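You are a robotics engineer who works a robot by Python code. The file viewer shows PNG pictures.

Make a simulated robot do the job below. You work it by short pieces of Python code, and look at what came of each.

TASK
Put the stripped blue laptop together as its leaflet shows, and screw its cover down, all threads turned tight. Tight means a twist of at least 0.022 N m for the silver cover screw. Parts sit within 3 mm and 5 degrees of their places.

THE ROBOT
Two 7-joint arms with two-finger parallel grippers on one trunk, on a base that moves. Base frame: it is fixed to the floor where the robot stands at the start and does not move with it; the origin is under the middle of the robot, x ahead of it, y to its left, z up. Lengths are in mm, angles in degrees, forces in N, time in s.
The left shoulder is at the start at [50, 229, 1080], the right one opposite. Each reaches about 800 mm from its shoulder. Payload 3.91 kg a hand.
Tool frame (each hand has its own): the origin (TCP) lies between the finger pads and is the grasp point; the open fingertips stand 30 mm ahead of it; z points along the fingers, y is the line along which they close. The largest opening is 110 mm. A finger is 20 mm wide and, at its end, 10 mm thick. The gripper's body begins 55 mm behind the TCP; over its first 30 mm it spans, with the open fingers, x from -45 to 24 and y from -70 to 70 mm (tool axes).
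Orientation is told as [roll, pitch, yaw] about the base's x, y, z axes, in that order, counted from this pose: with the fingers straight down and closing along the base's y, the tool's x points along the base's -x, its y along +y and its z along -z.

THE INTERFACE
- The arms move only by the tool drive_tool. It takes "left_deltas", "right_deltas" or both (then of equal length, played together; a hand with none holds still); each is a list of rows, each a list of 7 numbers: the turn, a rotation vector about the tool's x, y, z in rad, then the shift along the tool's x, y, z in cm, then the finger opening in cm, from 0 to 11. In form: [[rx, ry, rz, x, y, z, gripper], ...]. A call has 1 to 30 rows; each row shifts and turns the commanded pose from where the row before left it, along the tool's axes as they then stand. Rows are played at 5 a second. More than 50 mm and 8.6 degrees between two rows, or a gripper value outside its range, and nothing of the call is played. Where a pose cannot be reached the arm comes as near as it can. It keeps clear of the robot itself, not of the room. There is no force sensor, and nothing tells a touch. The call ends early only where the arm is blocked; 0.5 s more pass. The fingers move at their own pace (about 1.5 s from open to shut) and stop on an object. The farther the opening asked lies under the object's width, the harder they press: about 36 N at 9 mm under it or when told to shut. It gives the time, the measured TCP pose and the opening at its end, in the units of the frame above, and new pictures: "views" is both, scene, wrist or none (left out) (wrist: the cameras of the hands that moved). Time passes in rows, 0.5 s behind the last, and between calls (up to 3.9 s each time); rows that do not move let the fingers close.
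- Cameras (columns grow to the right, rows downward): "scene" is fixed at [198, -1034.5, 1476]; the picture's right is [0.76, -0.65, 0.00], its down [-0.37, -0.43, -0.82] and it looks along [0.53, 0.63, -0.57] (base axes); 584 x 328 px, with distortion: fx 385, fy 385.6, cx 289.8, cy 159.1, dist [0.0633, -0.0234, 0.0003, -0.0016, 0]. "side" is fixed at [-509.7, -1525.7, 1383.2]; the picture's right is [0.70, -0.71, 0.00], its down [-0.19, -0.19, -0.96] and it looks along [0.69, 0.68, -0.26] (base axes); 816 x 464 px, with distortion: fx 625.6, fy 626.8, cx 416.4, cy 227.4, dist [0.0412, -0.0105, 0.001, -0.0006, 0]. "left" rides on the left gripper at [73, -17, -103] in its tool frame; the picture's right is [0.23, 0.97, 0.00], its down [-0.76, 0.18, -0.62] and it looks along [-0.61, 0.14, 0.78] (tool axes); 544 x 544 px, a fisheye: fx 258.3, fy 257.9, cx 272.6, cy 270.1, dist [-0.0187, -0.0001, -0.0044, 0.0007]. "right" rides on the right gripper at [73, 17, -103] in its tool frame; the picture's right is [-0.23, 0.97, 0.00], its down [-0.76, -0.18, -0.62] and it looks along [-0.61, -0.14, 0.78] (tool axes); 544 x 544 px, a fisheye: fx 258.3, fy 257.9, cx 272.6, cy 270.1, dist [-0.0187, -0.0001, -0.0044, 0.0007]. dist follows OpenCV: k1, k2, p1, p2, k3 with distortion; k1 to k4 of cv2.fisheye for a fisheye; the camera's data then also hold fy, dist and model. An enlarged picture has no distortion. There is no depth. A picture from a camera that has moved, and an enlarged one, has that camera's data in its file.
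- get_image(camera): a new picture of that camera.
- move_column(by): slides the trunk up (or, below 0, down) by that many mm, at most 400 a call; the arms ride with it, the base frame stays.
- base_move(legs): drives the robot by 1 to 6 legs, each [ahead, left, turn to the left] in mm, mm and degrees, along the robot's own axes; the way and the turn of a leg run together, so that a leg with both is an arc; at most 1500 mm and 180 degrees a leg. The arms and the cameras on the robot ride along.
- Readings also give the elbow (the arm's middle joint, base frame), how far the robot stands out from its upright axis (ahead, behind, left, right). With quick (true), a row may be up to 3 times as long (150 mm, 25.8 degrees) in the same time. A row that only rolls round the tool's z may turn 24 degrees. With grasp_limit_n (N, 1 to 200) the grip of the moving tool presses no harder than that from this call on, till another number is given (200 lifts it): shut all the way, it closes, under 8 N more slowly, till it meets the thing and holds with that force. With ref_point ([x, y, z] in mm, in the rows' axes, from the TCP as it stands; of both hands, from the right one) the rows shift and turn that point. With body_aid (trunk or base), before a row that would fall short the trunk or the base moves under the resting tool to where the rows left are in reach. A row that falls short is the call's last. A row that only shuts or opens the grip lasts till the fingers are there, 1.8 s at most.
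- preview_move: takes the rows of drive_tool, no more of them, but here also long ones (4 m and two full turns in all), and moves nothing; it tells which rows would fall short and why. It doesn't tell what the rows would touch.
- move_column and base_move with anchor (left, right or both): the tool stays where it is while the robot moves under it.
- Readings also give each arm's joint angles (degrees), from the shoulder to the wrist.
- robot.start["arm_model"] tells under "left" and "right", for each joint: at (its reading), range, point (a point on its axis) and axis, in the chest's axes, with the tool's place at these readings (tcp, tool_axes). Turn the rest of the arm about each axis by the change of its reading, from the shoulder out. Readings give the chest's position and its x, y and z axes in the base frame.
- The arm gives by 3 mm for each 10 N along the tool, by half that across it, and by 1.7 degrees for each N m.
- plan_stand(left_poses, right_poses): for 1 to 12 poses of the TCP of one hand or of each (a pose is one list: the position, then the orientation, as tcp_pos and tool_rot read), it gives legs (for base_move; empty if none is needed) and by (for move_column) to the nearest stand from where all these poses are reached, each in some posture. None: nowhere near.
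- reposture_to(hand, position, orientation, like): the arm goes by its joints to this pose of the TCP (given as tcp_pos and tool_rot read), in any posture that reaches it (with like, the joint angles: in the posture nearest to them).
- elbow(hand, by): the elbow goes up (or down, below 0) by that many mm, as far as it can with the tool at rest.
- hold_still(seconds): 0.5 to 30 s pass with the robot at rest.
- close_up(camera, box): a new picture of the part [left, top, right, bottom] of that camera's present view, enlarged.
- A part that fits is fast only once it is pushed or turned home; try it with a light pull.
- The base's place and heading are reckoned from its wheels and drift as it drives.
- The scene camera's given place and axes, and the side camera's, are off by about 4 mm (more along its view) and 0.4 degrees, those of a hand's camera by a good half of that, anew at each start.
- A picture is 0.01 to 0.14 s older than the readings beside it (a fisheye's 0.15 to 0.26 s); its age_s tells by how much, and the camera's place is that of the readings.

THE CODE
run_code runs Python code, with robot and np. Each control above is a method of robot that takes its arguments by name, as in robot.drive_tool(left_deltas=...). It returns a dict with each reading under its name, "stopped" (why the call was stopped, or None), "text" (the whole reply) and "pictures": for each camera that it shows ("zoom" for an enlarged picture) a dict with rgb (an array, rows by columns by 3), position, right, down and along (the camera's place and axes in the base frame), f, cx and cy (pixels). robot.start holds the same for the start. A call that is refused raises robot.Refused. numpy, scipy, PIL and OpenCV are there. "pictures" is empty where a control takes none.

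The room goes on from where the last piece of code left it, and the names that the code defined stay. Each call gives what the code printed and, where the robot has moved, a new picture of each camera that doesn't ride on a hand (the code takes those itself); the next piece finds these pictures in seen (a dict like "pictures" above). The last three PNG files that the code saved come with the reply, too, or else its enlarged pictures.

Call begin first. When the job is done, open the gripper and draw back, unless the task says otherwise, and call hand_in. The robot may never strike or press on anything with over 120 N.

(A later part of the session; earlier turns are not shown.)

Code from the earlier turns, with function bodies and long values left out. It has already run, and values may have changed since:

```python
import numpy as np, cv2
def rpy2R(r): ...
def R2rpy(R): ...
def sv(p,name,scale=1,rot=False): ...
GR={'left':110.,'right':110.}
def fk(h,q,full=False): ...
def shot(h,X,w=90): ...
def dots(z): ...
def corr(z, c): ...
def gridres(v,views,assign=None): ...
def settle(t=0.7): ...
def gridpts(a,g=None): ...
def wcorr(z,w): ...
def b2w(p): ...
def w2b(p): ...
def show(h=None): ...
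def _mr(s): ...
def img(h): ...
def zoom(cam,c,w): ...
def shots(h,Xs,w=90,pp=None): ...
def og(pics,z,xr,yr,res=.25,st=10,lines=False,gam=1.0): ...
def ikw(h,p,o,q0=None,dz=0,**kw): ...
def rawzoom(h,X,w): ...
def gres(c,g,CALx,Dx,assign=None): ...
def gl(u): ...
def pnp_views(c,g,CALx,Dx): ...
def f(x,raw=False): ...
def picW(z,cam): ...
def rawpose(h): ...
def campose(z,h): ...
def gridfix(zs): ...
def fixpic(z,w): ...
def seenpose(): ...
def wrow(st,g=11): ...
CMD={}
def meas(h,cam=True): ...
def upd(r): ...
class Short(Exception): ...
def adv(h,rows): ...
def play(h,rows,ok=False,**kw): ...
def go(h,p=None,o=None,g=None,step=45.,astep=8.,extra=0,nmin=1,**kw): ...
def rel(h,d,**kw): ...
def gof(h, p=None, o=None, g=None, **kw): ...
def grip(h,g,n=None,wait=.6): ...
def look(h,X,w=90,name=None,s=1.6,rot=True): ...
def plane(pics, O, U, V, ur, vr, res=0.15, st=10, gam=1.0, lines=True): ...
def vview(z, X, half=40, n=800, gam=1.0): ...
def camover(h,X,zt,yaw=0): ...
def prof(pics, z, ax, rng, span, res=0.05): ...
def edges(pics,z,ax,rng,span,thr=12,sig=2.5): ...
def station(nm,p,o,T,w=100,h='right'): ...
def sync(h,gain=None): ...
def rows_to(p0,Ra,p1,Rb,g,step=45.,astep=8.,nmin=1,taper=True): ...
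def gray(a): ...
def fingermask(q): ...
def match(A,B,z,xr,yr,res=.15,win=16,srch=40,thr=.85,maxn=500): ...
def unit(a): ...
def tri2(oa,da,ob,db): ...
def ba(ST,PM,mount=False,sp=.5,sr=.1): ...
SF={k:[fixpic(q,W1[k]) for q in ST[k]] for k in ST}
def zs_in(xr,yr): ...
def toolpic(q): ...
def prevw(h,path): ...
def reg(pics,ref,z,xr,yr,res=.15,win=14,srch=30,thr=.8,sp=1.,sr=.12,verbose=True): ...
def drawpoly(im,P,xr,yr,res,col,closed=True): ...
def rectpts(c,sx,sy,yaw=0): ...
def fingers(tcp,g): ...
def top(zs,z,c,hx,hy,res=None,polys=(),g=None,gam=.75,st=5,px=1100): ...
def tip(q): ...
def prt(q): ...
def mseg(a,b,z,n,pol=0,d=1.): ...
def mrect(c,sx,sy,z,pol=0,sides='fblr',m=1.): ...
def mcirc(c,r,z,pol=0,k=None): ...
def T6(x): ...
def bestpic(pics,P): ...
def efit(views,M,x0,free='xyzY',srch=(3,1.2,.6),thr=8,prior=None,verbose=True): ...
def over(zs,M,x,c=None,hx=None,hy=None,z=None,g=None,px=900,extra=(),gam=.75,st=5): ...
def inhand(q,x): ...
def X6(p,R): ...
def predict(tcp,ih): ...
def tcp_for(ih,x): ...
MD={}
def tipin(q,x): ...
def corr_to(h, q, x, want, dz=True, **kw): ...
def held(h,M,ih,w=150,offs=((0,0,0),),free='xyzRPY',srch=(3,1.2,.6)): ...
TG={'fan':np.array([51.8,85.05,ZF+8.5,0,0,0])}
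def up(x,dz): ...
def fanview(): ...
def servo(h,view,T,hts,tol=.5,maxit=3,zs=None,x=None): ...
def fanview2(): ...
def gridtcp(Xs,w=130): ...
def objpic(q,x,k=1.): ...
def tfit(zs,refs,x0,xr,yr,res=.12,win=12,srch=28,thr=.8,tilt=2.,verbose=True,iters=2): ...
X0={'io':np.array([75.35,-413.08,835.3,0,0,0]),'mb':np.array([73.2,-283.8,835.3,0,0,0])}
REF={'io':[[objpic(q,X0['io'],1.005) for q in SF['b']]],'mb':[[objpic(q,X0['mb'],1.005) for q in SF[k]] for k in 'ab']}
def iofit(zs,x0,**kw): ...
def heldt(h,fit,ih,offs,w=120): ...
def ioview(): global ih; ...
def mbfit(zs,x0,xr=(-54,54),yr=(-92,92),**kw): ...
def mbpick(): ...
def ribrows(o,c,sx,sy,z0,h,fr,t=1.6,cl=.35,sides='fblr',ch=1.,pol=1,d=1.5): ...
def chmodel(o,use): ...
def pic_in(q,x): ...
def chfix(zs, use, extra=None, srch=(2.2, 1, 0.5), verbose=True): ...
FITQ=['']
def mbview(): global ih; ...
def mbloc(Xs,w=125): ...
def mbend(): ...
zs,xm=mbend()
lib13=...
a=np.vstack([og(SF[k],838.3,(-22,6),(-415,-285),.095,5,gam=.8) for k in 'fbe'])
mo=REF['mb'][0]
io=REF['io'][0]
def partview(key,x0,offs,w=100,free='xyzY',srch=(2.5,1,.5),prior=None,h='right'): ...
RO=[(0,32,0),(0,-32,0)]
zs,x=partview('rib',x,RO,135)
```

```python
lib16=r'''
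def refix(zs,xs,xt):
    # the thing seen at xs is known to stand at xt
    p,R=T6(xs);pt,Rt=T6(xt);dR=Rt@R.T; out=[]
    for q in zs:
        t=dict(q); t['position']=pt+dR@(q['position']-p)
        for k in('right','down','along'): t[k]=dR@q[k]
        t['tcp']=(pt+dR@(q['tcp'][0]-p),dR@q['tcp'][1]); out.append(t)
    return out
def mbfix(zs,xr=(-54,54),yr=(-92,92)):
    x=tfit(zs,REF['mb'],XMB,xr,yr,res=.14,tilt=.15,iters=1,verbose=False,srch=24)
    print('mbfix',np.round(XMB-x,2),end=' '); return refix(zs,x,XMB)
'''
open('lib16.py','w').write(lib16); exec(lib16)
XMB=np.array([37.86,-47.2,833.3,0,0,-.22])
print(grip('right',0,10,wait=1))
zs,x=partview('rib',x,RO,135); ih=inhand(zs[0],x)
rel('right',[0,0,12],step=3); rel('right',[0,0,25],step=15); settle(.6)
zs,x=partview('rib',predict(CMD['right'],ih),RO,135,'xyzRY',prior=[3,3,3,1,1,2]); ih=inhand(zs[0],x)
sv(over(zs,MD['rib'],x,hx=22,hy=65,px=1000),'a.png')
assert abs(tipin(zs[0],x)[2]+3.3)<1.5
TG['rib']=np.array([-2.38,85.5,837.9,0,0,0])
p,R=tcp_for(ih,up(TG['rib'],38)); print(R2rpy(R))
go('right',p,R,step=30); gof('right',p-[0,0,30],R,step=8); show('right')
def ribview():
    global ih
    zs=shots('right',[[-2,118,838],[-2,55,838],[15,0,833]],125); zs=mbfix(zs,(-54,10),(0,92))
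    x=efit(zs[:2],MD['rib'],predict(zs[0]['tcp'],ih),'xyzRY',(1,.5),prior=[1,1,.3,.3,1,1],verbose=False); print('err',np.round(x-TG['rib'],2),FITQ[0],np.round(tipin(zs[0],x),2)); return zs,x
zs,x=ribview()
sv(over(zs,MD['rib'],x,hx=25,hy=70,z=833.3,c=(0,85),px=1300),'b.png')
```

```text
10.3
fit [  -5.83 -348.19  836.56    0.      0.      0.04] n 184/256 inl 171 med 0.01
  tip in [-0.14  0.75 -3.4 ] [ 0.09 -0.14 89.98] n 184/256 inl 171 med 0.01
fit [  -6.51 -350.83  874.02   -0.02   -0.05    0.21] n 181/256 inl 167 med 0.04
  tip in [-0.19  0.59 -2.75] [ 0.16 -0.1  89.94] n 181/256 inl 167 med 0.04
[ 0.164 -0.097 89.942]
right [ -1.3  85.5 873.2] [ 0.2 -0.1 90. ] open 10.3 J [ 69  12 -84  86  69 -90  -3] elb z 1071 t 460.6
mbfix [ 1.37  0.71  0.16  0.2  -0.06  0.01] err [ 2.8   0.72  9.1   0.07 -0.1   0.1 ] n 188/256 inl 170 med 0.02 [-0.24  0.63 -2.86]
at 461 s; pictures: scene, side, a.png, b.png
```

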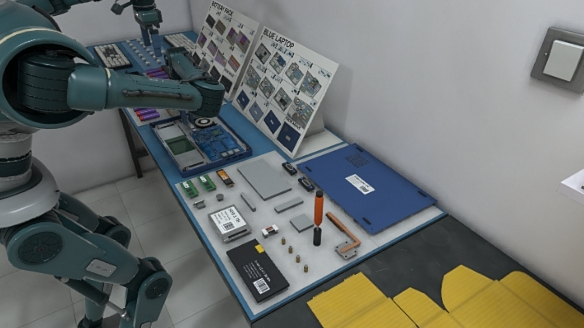

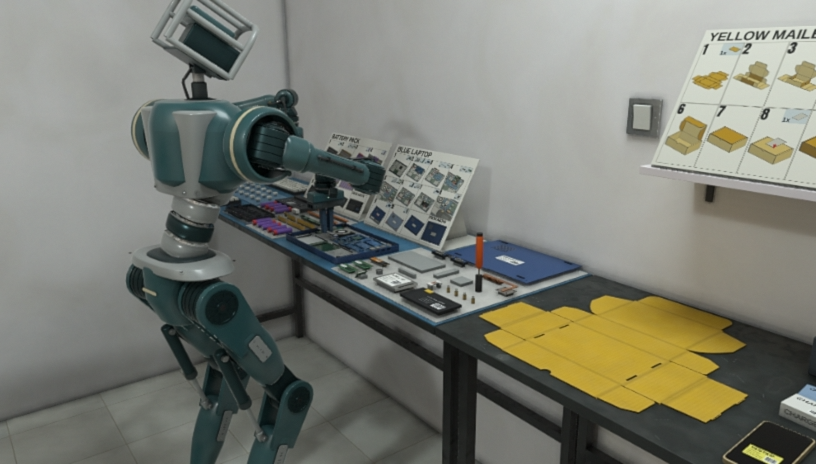

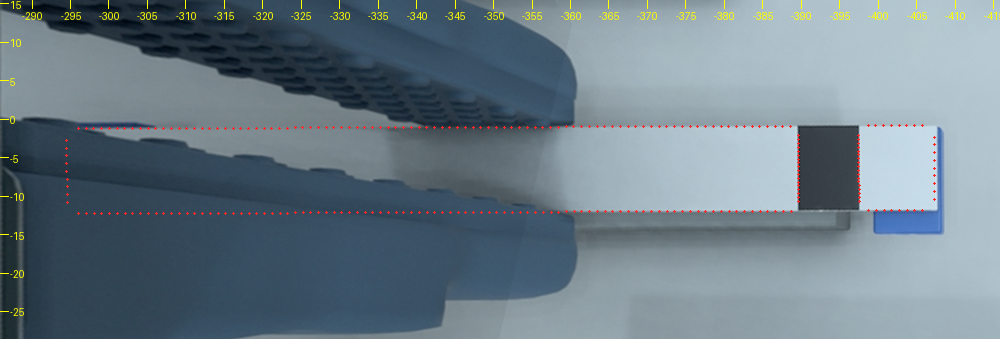

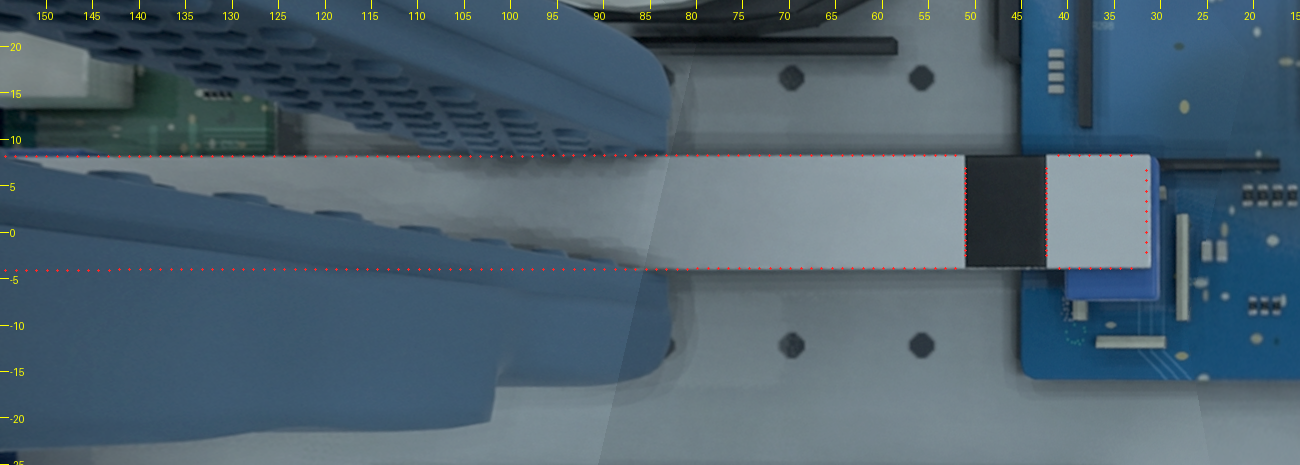

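```python
TG['rib'][1]=85.75
zs,x=servo('right',ribview,TG['rib'],[3.5],tol=.35,maxit=5,zs=zs,x=x)
print('plug',edges(zs,x[2]-1.2,1,(26,40),(x[0]-8,x[0]-6.3),20),edges(zs,x[2]-1.2,0,(-13,-6),(30,36),20))
sv(np.hstack([top(zs,833.3,(-3,33),14,14,px=600,st=2),top(zs,x[2]-1.2,(-3,33),14,14,px=600,st=2)]),'b.png')
```

```text
mbfix [ 0.37 -0.33 -0.16  0.21 -0.07  0.03] err [-0.54  0.17  2.08  0.11 -0.04  0.09] n 189/256 inl 173 med 0.02 [-0.25  0.62 -2.84]
mbfix [ 1.68  1.03 -0.65  0.29 -0.18  0.09] err [ 0.27 -0.34  3.82  0.21 -0.09  0.1 ] n 189/256 inl 172 med 0.02 [-0.24  0.61 -2.86]
plug [(26.3, 93), (26.95, -100), (27.5, -73), (27.85, 188), (28.65, -24), (37.2, -79), (38.25, -35)] [(-12.7, 149), (-12.2, -76), (-11.55, -82), (-10.75, 114), (-7.4, 228)]
at 463 s; pictures: scene, side, b.png
```

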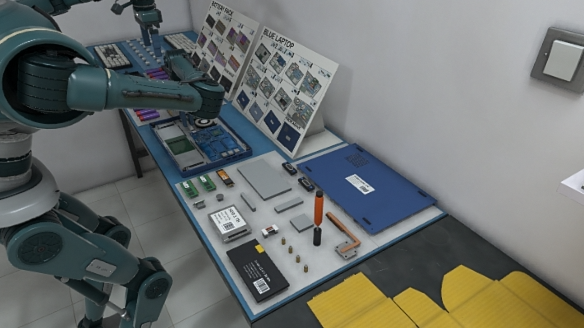

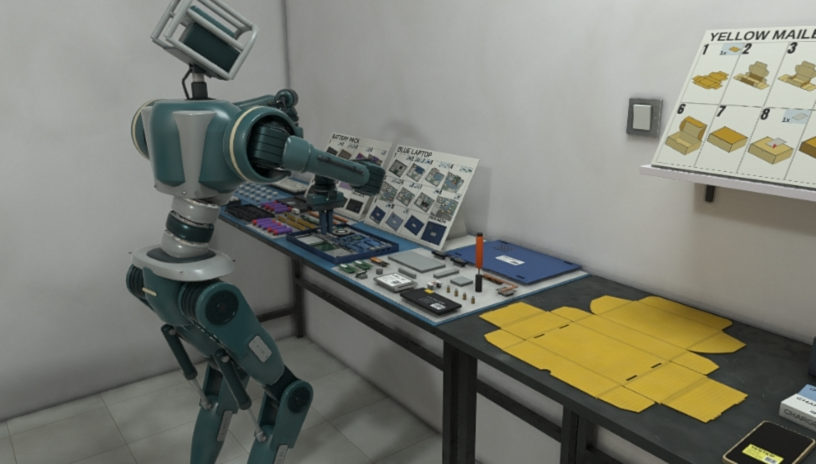

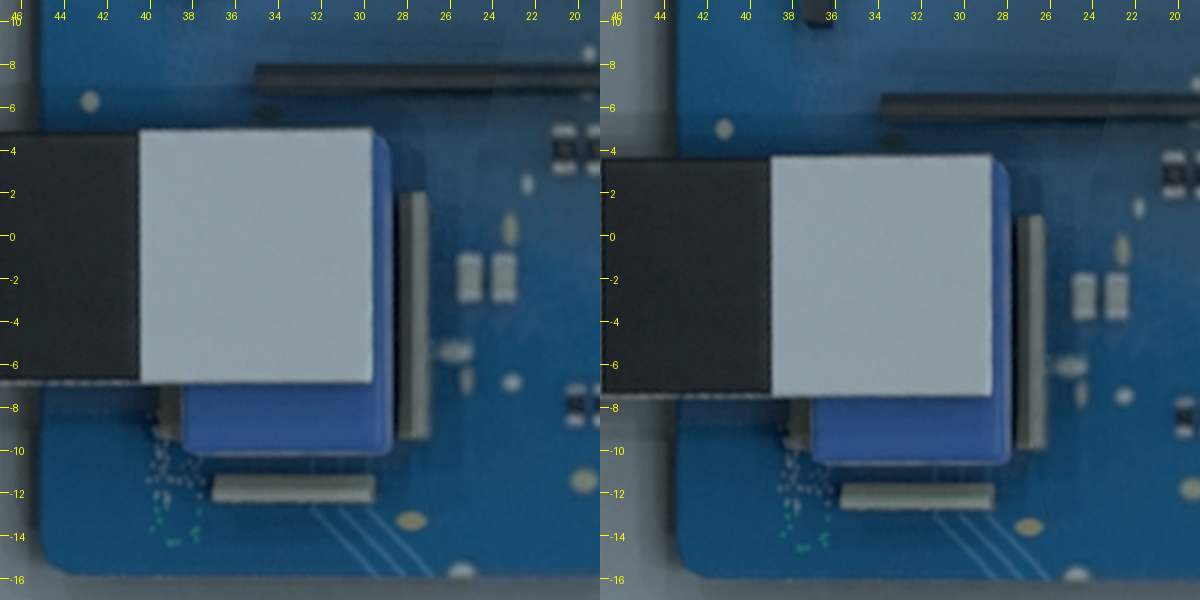

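```python
for dz in(-2.5,-1.5,-1.5):
    rel('right',[-.05,.07,dz],step=1); settle(.5); zs,x=ribview(); print(CMD['right'][0],zs[0]['tcp'][0])
sv(over(zs,MD['rib'],x,hx=25,hy=70,z=833.3,c=(0,85),px=1300),'b.png')
```

```text
mbfix [ 1.1   0.66  0.7   0.24 -0.08 -0.01] err [ 0.27 -0.37  1.58  0.2  -0.11  0.1 ] n 186/256 inl 173 med 0.01 [-0.25  0.6  -2.82]
[ -4.787  85.465 866.469] [ -2.319  85.824 866.659]
mbfix [ 1.7   0.02  0.16  0.22 -0.07  0.04] err [-0.09 -0.15  0.14  0.29 -0.11  0.15] n 189/256 inl 172 med 0.02 [-0.25  0.62 -2.82]
[ -4.837  85.535 864.969] [ -2.691  86.024 865.221]
mbfix [ 0.2  -0.02  1.31  0.16 -0.08  0.07] err [-0.17  0.04 -0.29  0.25 -0.28  0.24] n 191/256 inl 177 med 0.00 [-0.26  0.59 -2.82]
[ -4.887  85.605 863.469] [ -2.86   86.198 864.793]
at 467 s; pictures: scene, side, b.png
```

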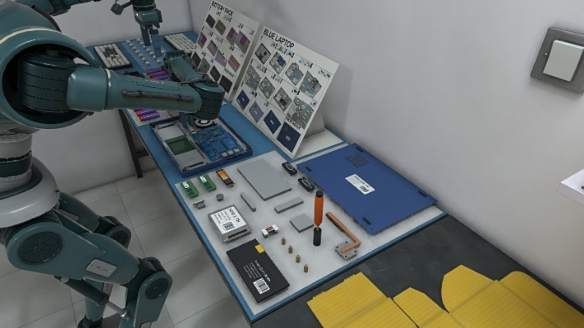

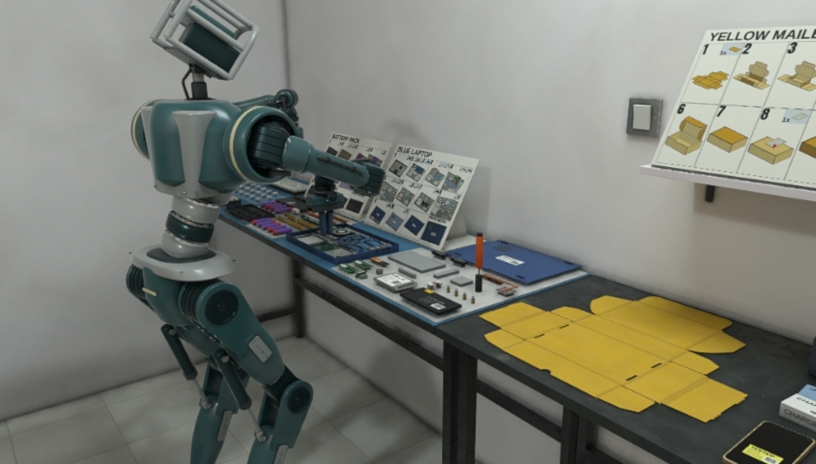

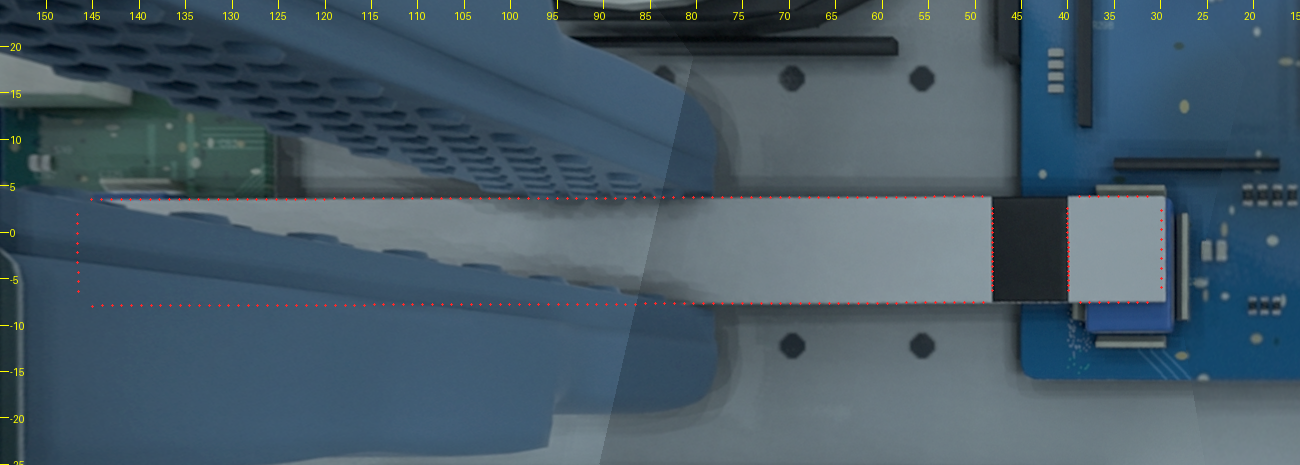

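```python
def pushpull(h,view,push=3.,pull=2.,neutral=None):
    # neutral: commanded z at which the part just rests
    rel(h,[0,0,-push],step=1); settle(.6); zs,x=view(); print(' pushed',CMD[h][0][2],zs[0]['tcp'][0][2])
    go(h,np.r_[CMD[h][0][:2],neutral+pull],step=1.5); settle(.6); zs,x=view(); print(' pulled',CMD[h][0][2],zs[0]['tcp'][0][2])
    go(h,np.r_[CMD[h][0][:2],neutral-1],step=1.5); settle(.5)
    return zs,x
zs,x=pushpull('right',ribview,3,2,864.6)
grip('right',24); rel('right',[0,0,20],step=5); gof('right',[15,150,900],g=70)
zs=shots('right',[[-2,130,838],[-2,45,838]],100)
sv(top(zs,836,(0,85),22,70,px=1300),'b.png')
```

```text
mbfix [ 0.21  0.    1.25  0.17 -0.05  0.07] err [-0.15  0.07 -0.3   0.32 -0.33  0.24] n 191/256 inl 174 med 0.01 [-0.26  0.57 -2.82]
 pushed 860.4689290914833 864.7845691347331
mbfix [ 0.24 -0.05  1.29  0.11 -0.08  0.08] err [-0.11  0.04 -0.24  0.29 -0.16  0.17] n 187/256 inl 172 med 0.01 [-0.26  0.58 -2.82]
 pulled 866.5999999999999 864.8413746702432
at 477 s; pictures: scene, side, b.png
```

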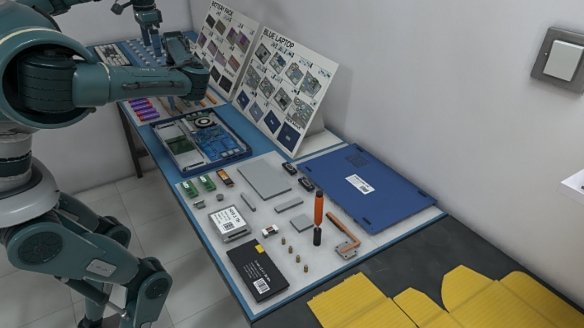

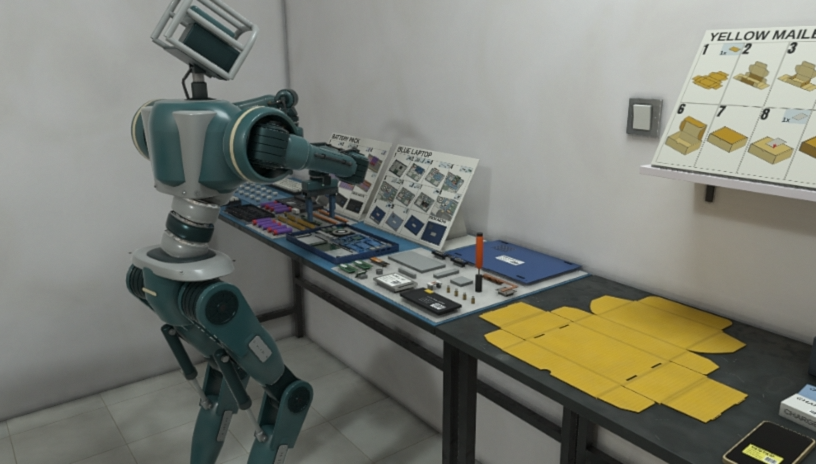

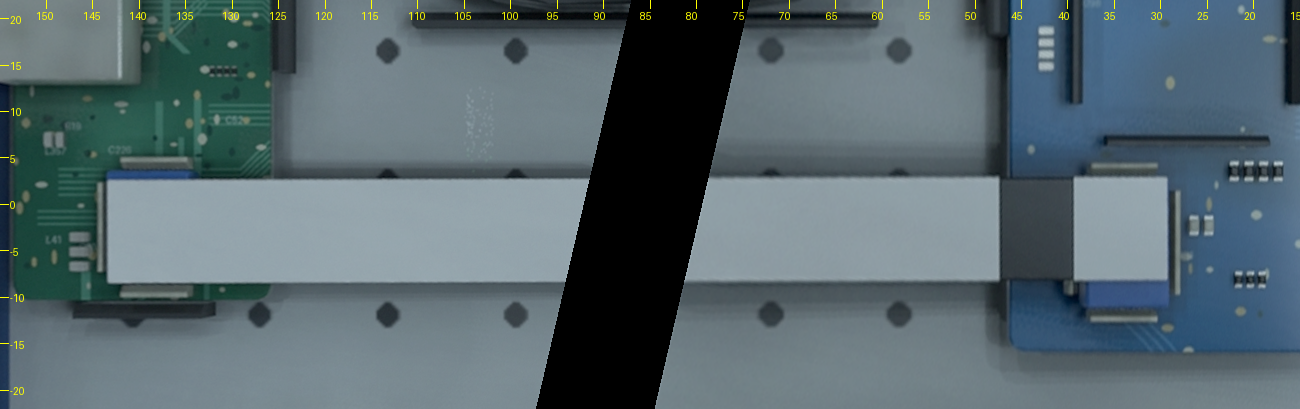

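```python
go('right',[15,100,930]); go('right',[60,-200,1010],[0,0,0],30)
print(ikw('right',[112,-610,868],[0,0,0],margin=3))
go('right',[150,-560,1010]); gof('right',[160,-590,1005]); show('right')
H1=shots('right',[[100,-605,836],[130,-530,836]],80)
sv(top(H1,836,(108,-560),40,75,px=1400,gam=.8),'a.png'); print(H1[0]['position'])
mo=REF['mb'][0]
sv(og(mo,0,(-10,54),(20,92),.08,5),'b.png')
print(edges(mo,0,0,(-2,8),(40,60),25),edges(mo,0,0,(36,46),(40,60),25),edges(mo,0,1,(24,34),(14,30),25),edges(mo,0,1,(66,76),(14,30),25))
```

```text
(array([ 53.603,  69.372, -58.065,  37.81 ,  84.617, -78.869, -21.08 ]), np.float64(0.007407500063830105), array([ 428.108, -520.719, 1117.792]))
right [ 159.8 -589.2 1004.3] [ 0.1  0.2 -0.1] open 30.5 J [ 84  62 -65  28  71 -97 -22] elb z 1164 t 486.8
[  87.244 -571.668 1110.255]
[(2.55, -92), (2.95, 58), (3.45, -66), (4.05, 103)] [(40.45, -76), (41.05, 66), (42.5, 54)] [(28.05, -110), (30.45, 81)] [(70.45, -77), (71.15, 33), (71.7, -50), (72.6, 31)]
at 487 s; pictures: scene, side, a.png, b.png
```

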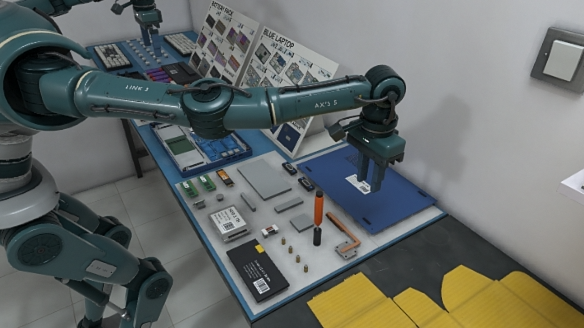

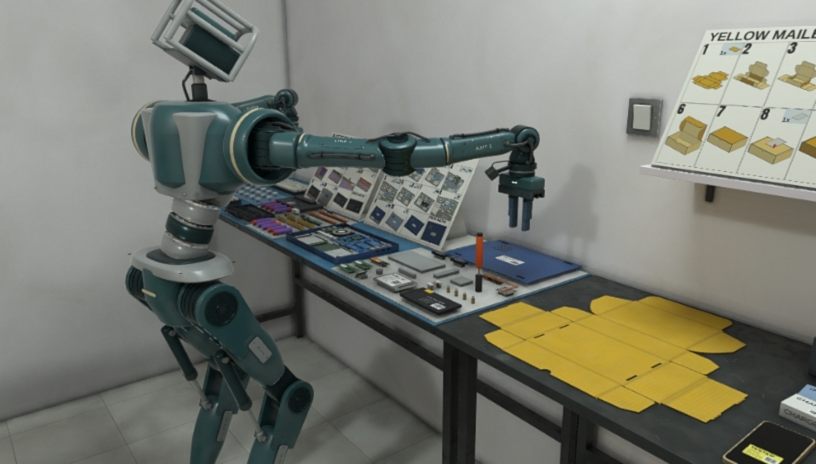

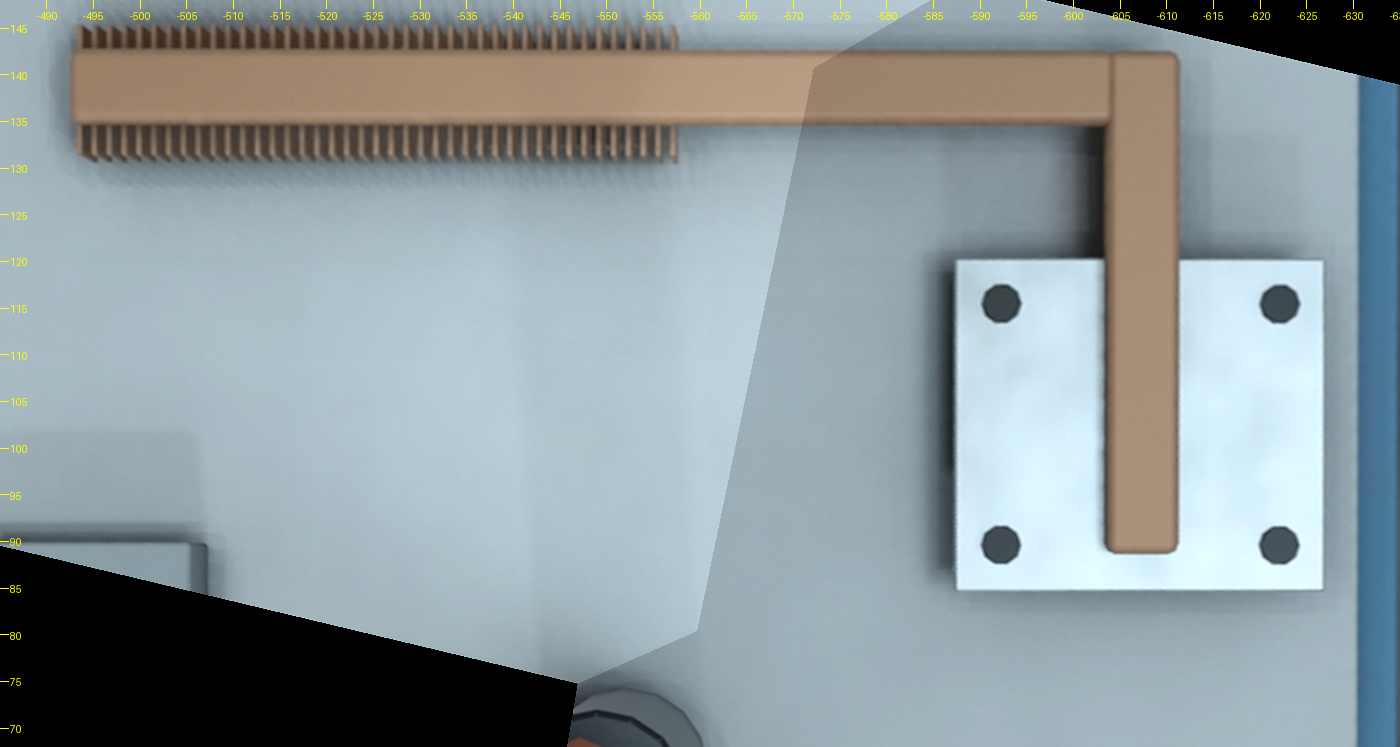

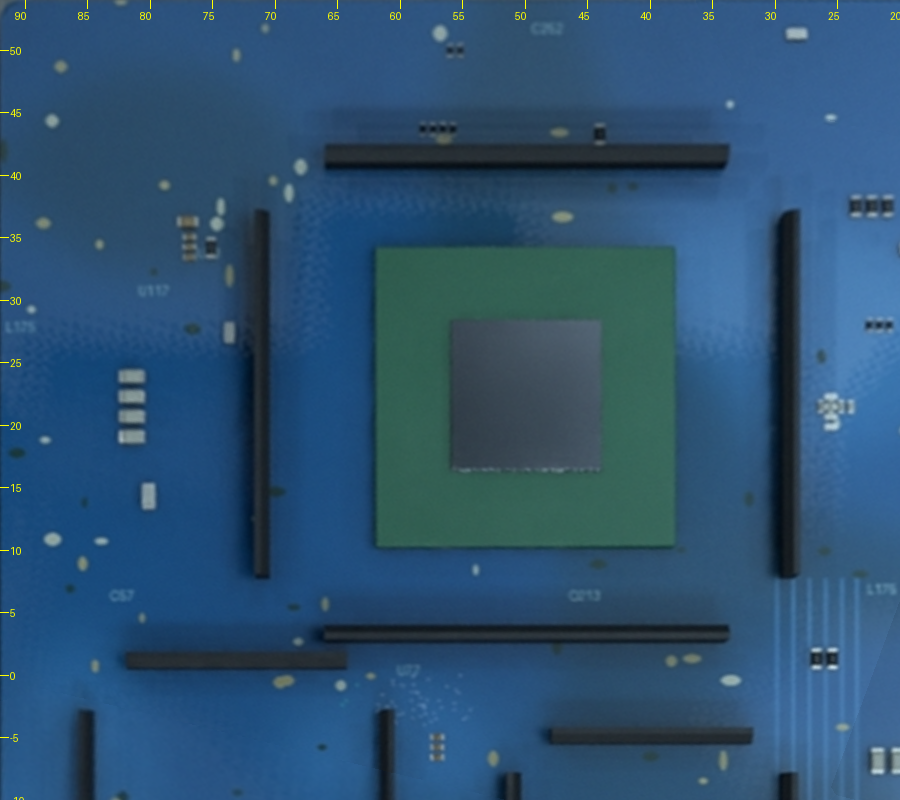

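```python
MD['hp']=np.vstack([mrect((0,0),35.6,39.5,0,-1,'flr'),mseg((17.8,5.5),(17.8,19),0,(1,0),-1),mseg((17.8,-5.5),(17.8,-19),0,(1,0),-1)]+[mcirc((a,b),2.1,.2,1,16) for a in(-13,13) for b in(-15,15)]+[mseg((39.7,5),(39.7,48),2.5,(1,0),0),mseg((39.7,52),(39.7,112),2.5,(1,0),0,2)])
X0['hp']=np.array([102.6,-607.2,834.8,0,0,0])
x=efit(H1,MD['hp'],X0['hp']); efit([SF['c'],SF['d']],MD['hp'],X0['hp'])
GR['right']=16
go('right',[130,-607,1000]); go('right',[130,-607,900],step=20); gof('right',[116,-607,880],step=8); show('right')
HO=[(5,0,0),(33,60,0)]
zs,x=partview('hp',x,HO,125)
sv(over(zs,MD['hp'],x,g=16,px=1100),'a.png')
look('scene',[90,-580,900],170,'c',1.5)
```

```text
fit [ 102.63 -607.22  834.75    0.      0.     -0.12] n 266/266 inl 266 med 0.05
fit [ 101.14 -606.4   834.87    0.      0.     -0.06] n 472/532 inl 414 med 0.05
right [ 114.4 -607.3  881.1] [-0.2  0.1 -0.1] open 15.2 J [ 57  71 -61  40  85 -81 -19] elb z 1122 t 492.3
fit [ 101.52 -607.84  834.54    0.      0.      0.08] n 207/266 inl 174 med 0.05
  tip in [13.93  0.86 16.26] [-0.15  0.19 -0.16] n 207/266 inl 174 med 0.05
at 492 s; pictures: scene, side, a.png, c.png
```

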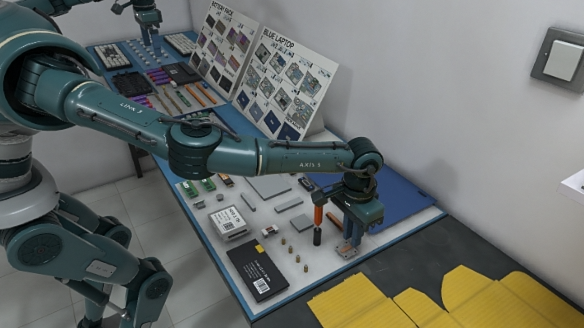

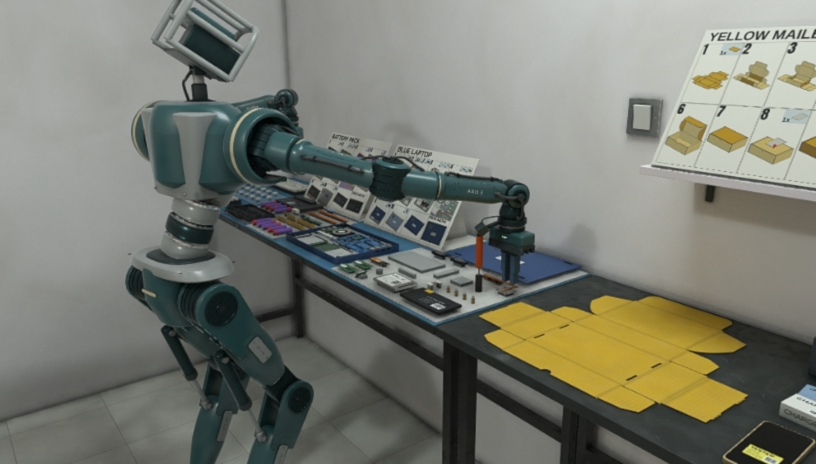

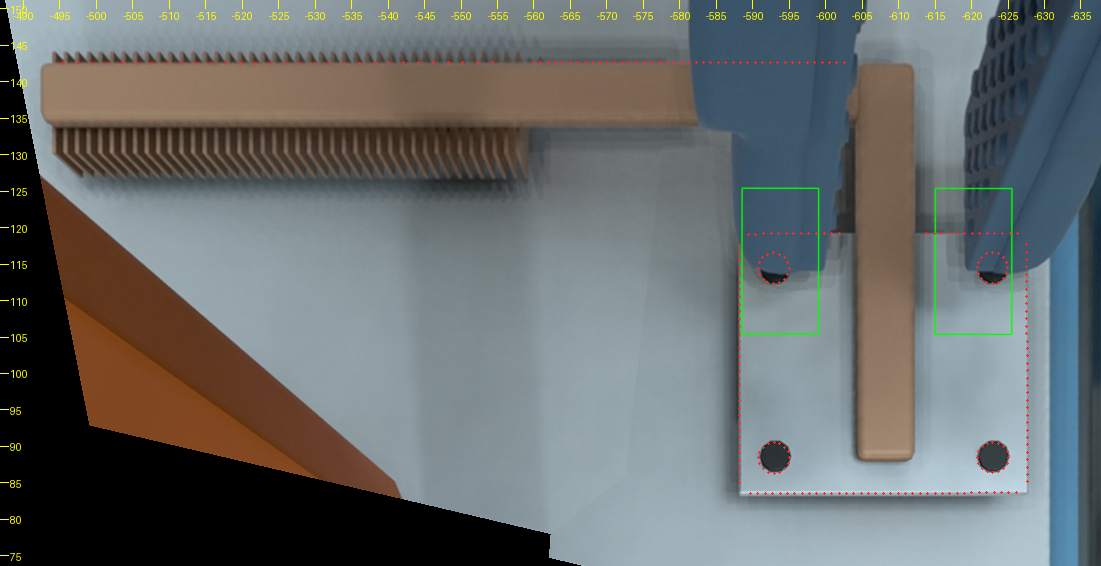

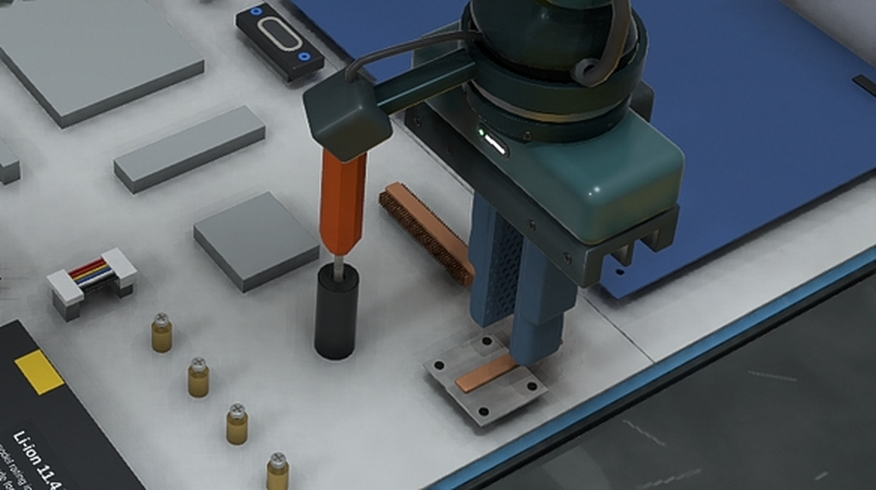

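```python
corr_to('right',zs[0],x,[13,0,3],step=3); zs,x=partview('hp',x,HO,125)
corr_to('right',zs[0],x,[13,0,-.4],step=1.5); zs,x=partview('hp',x,HO,125)
print(grip('right',0,25,wait=1)); zs,x=partview('hp',x,HO,125,'xyzRPY',prior=[3,3,3,1,1,2]); ih=inhand(zs[0],x)
rel('right',[0,0,6],step=1.5); settle(1.5)
zs,x=partview('hp',predict(CMD['right'],ih),HO,125,'xyzRPY',prior=[3,3,3,1,1,2]); ih=inhand(zs[0],x)
sv(over(zs,MD['hp'],x,px=1100),'a.png')
look('side',[110,-570,840],100,'c',1.2)
```

```text
shift [ -0.93  -0.87 -13.26]
fit [ 101.46 -606.45  836.12    0.      0.      0.14] n 182/266 inl 144 med 0.05
  tip in [13.58 -0.66  2.9 ] [-0.24  0.2  -0.19] n 182/266 inl 144 med 0.05
shift [-0.58  0.66 -3.3 ]
fit [ 101.37 -607.78  835.37    0.      0.     -0.03] n 172/266 inl 143 med 0.07
  tip in [13.52  0.25 -1.06] [-0.13  0.17 -0.  ] n 172/266 inl 143 med 0.07
6.8
fit [ 101.57 -607.56  834.93    0.1    -0.47   -0.  ] n 190/266 inl 151 med 0.03
  tip in [13.34 -0.02 -0.61] [-0.25  0.63 -0.03] n 190/266 inl 151 med 0.03
fit [  97.63 -607.16  844.65   -0.32    3.5    -0.31] n 182/266 inl 154 med 0.08
  tip in [15.84  0.2  -5.07] [ 0.2  -3.33  0.23] n 182/266 inl 154 med 0.08
at 500 s; pictures: scene, side, a.png, c.png
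```

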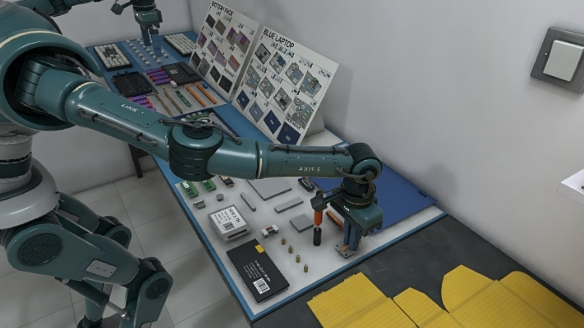

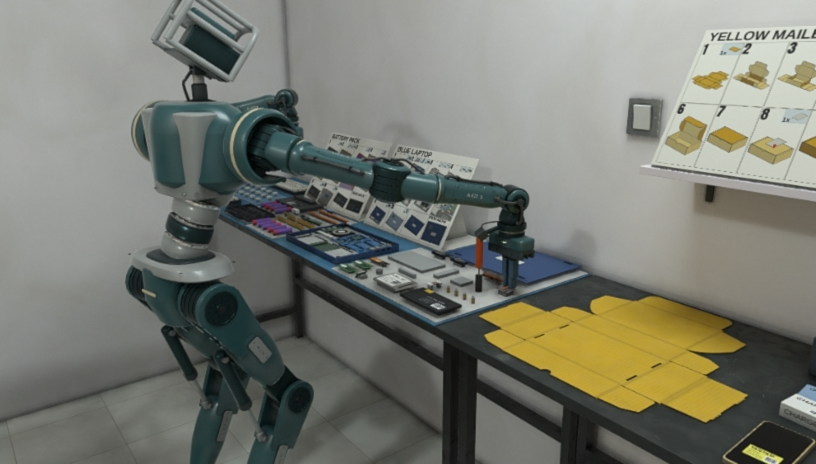

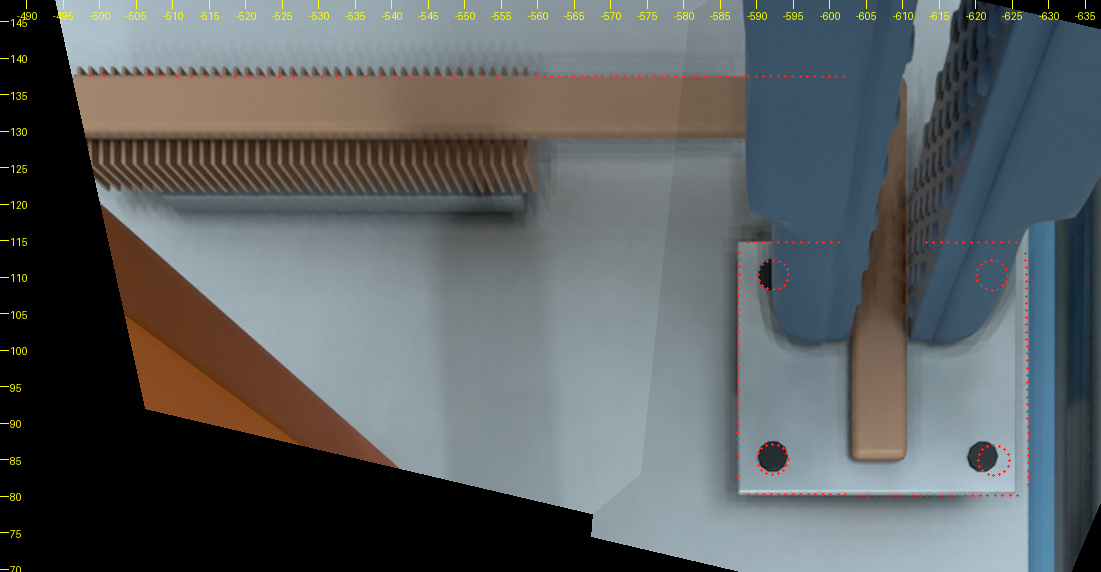

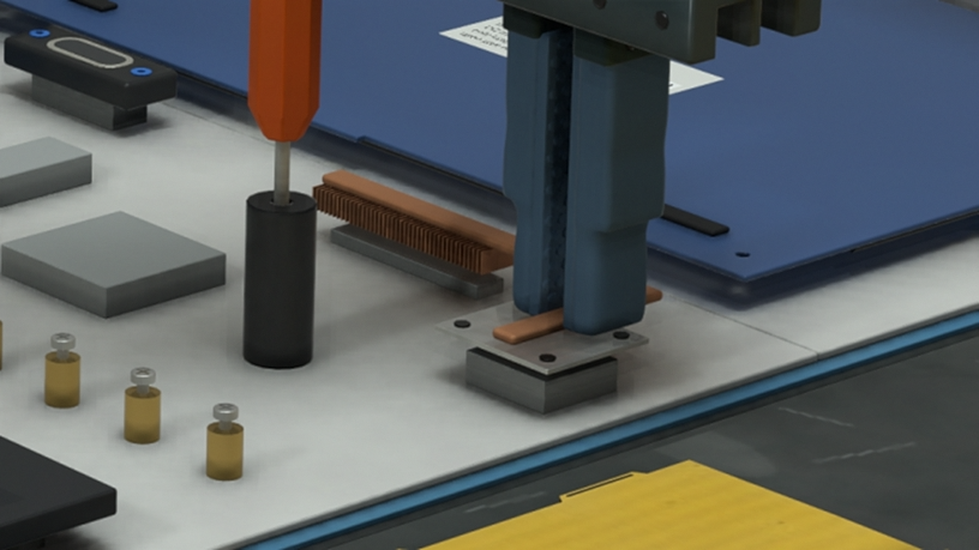

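```python
def heldview(key,ih,offs,w=125,free='xyzRPY',srch=(1.5,.8,.5),prior=(1,1,.5,1,1,1),h='right',zs=None):
    if zs is None:
        pp=img(h); p,R=T6(predict(pp['tcp'],ih)); zs=shots(h,[p+R@np.array(o,float) for o in offs],w,pp)
    x=efit(zs,MD[key],predict(zs[0]['tcp'],ih),free,srch,prior=prior,verbose=False)
    print('held',np.round(x,2),'tip in',np.round(tipin(zs[0],x),2),np.round(R2rpy(T6(x)[1].T@zs[0]['tcp'][1]),2),FITQ[0]); return zs,x
Rr=rpy2R([-.15,.2,0]); pt=np.array([13.4,0,-.8])-Rr@[0,0,30]; ih=(-Rr.T@pt,Rr.T)
zs,x=heldview('hp',ih,HO,zs=zs); 
rel('right',[8,0,25],step=6); rel('right',[0,0,100],step=20); settle(.8)
zs,x=heldview('hp',ih,HO); ih=inhand(zs[0],x)
sv(over(zs,MD['hp'],x,px=1100),'a.png')
```

```text
held [  99.74 -607.01  839.23    0.31   -0.23    0.08] tip in [13.38 -0.09 -0.66] [-0.42  0.39 -0.14] n 182/266 inl 148 med 0.03
held [ 108.88 -607.57  966.38    0.04    0.17    0.11] tip in [12.97  0.13 -0.39] [-0.25 -0.   -0.12] n 209/266 inl 202 med 0.05
at 504 s; pictures: scene, side, a.png
```

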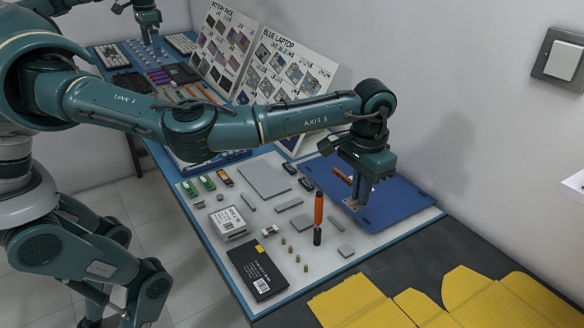

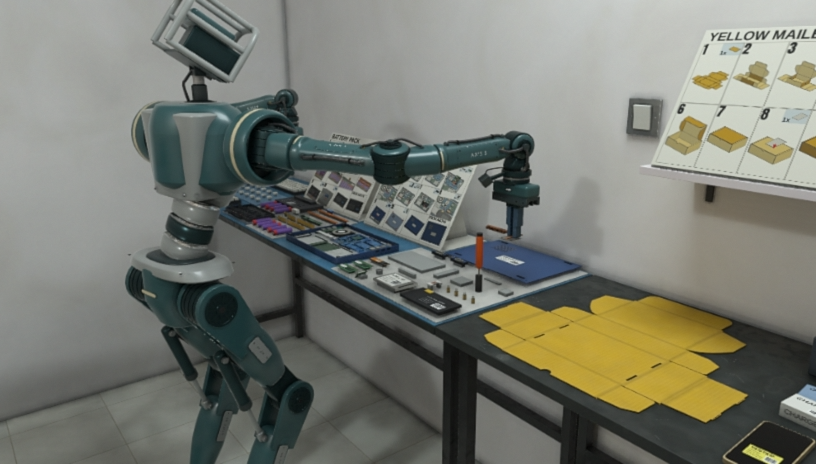

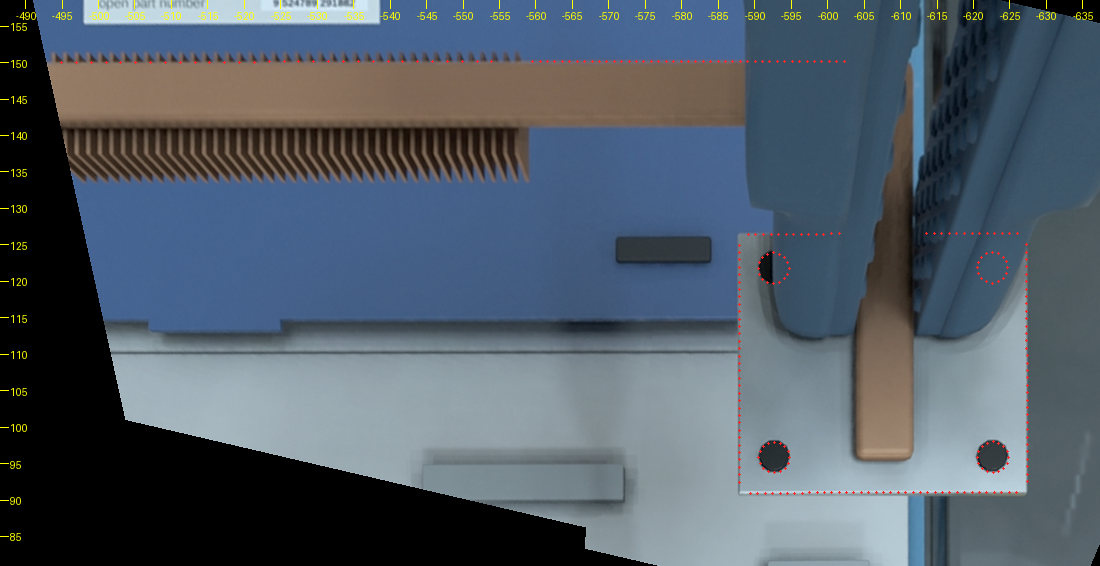

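```python
def onmb(x,y,z): p,R=T6(XMB); return np.r_[p+R@[x,y,z],0,0,XMB[5]]
TG['hp']=onmb(22.1,50.1,2.6); TG['hp'][5]=-.1; print(TG['hp'])
rel('right',[0,0,25]); p,R=tcp_for(ih,up(TG['hp'],45)); R=rpy2R([0,0,R2rpy(R)[2]])
go('right',[90,-300,1020],R,step=30); go('right',p,R,step=25); gof('right',p-[0,0,28],R,step=8); show('right')
def hpview():
    zs=shots('right',[[65,3,838],[93,65,838],[15,-5,833],[45,-55,833]],125); zs=mbfix(zs,(-54,54),(-35,92))
    _,x=heldview('hp',ih,None,zs=zs[:2],prior=(.5,.5,.2,.3,.3,.5)); print('err',np.round(x-TG['hp'],2)); return zs,x
zs,x=hpview()
zs,x=servo('right',hpview,TG['hp'],[12,4],tol=.45,maxit=4,zs=zs,x=x)
sv(top(zs,x[2],(70,50),42,80,px=1300),'a.png')
```

```text
[ 60.152   2.815 835.9     0.      0.     -0.1  ]
right [ 72.7   1.9 881.7] [ 0.  -0.1 -0.2] open 6.8 J [ 67  24 -76  86  68 -92  72] elb z 1064 t 514.2
mbfix [ 2.21 -0.17  0.31 -0.11  0.01  0.03] held [ 61.38   3.65 852.2    0.02   0.09   0.05] tip in [13.    0.02 -0.55] [-0.09 -0.11 -0.11] n 206/266 inl 173 med 0.10
err [ 1.23  0.84 16.3   0.02  0.09  0.15]
mbfix [ 0.97  0.43 -0.27 -0.14  0.1   0.05] held [ 58.98   2.81 847.49   0.04   0.05   0.05] tip in [13.02  0.03 -0.6 ] [-0.04 -0.01 -0.15] n 207/266 inl 178 med 0.09
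err [-1.17 -0.   11.59  0.04  0.05  0.15]
mbfix [ 1.28  0.08 -0.31 -0.21  0.09  0.06] held [ 60.55   2.6  847.66  -0.04  -0.04   0.11] tip in [13.    0.   -0.63] [-0.04  0.02 -0.17] n 207/266 inl 174 med 0.10
err [ 0.4  -0.22 11.76 -0.04 -0.04  0.21]
mbfix [ 0.49  0.51 -1.04 -0.14  0.13  0.01] held [ 59.93   2.6  840.08   0.04  -0.33   0.03] tip in [13.34  0.02 -0.83] [-0.07  0.38 -0.12] n 201/266 inl 173 med 0.07
err [-0.22 -0.22  4.18  0.04 -0.33  0.13]
at 519 s; pictures: scene, side, a.png
```

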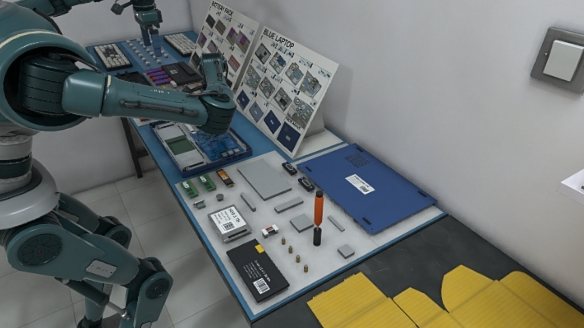

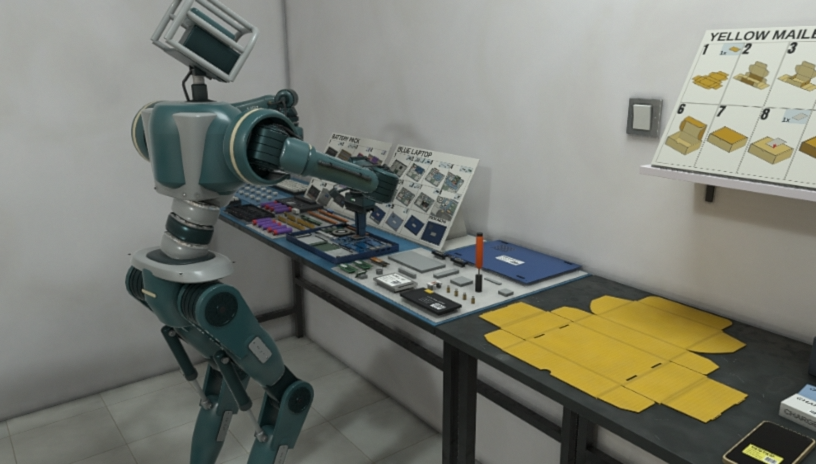

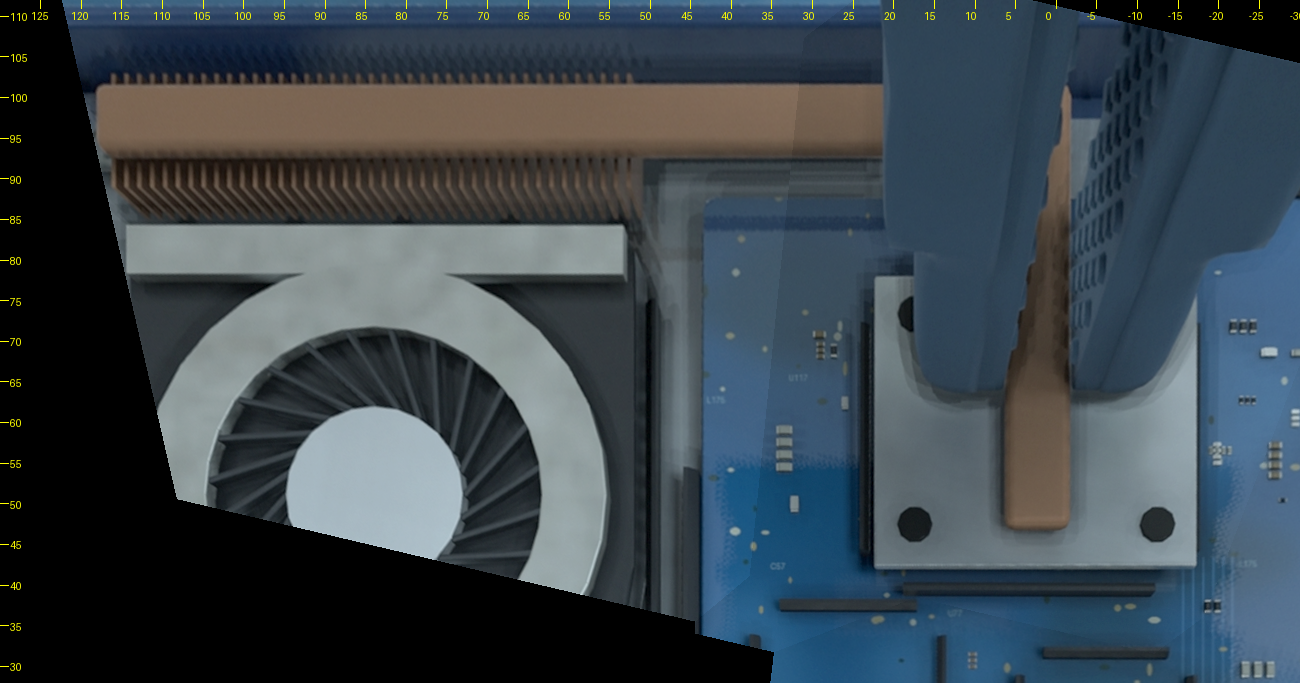

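```python
def lower(h,view,zs,x,T,first,n=4,dz=1.5):
    # go down until the part no longer follows; returns the commanded z at which it just rests
    off=CMD[h][0][2]-zs[0]['tcp'][0][2]
    d=(T[:3]-x[:3])*.5; rel(h,[d[0],d[1],-first],step=1); settle(.5); zs,x=view()
    for i in range(n):
        lag=zs[0]['tcp'][0][2]+off-CMD[h][0][2]; print('  lag %.2f'%lag)
        if lag>1.4: break
        rel(h,[0,0,-dz],step=1); settle(.5); zs,x=view()
    return zs,x,zs[0]['tcp'][0][2]+off
zs,x,nz=lower('right',hpview,zs,x,TG['hp'],3.5); print(nz)
sv(top(zs,x[2],(70,50),42,80,px=1000),'a.png')
```

```text
mbfix [ 1.51 -0.52  1.5  -0.21 -0.01 -0.02] held [ 60.11   2.62 837.77   0.     0.09   0.16] tip in [13.04  0.05 -0.58] [ 0.02 -0.03 -0.24] n 207/266 inl 196 med 0.05
err [-0.04 -0.2   1.87  0.    0.09  0.26]
  lag 1.35
mbfix [ 1.   -0.19  1.05 -0.19  0.07  0.  ] held [ 59.66   2.92 837.25   0.08   0.28   0.08] tip in [13.02  0.06 -0.54] [-0.02 -0.11 -0.15] n 208/266 inl 203 med 0.05
err [-0.49  0.1   1.35  0.08  0.28  0.18]
  lag 2.31
867.7197015575831
at 521 s; pictures: scene, side, a.png
```

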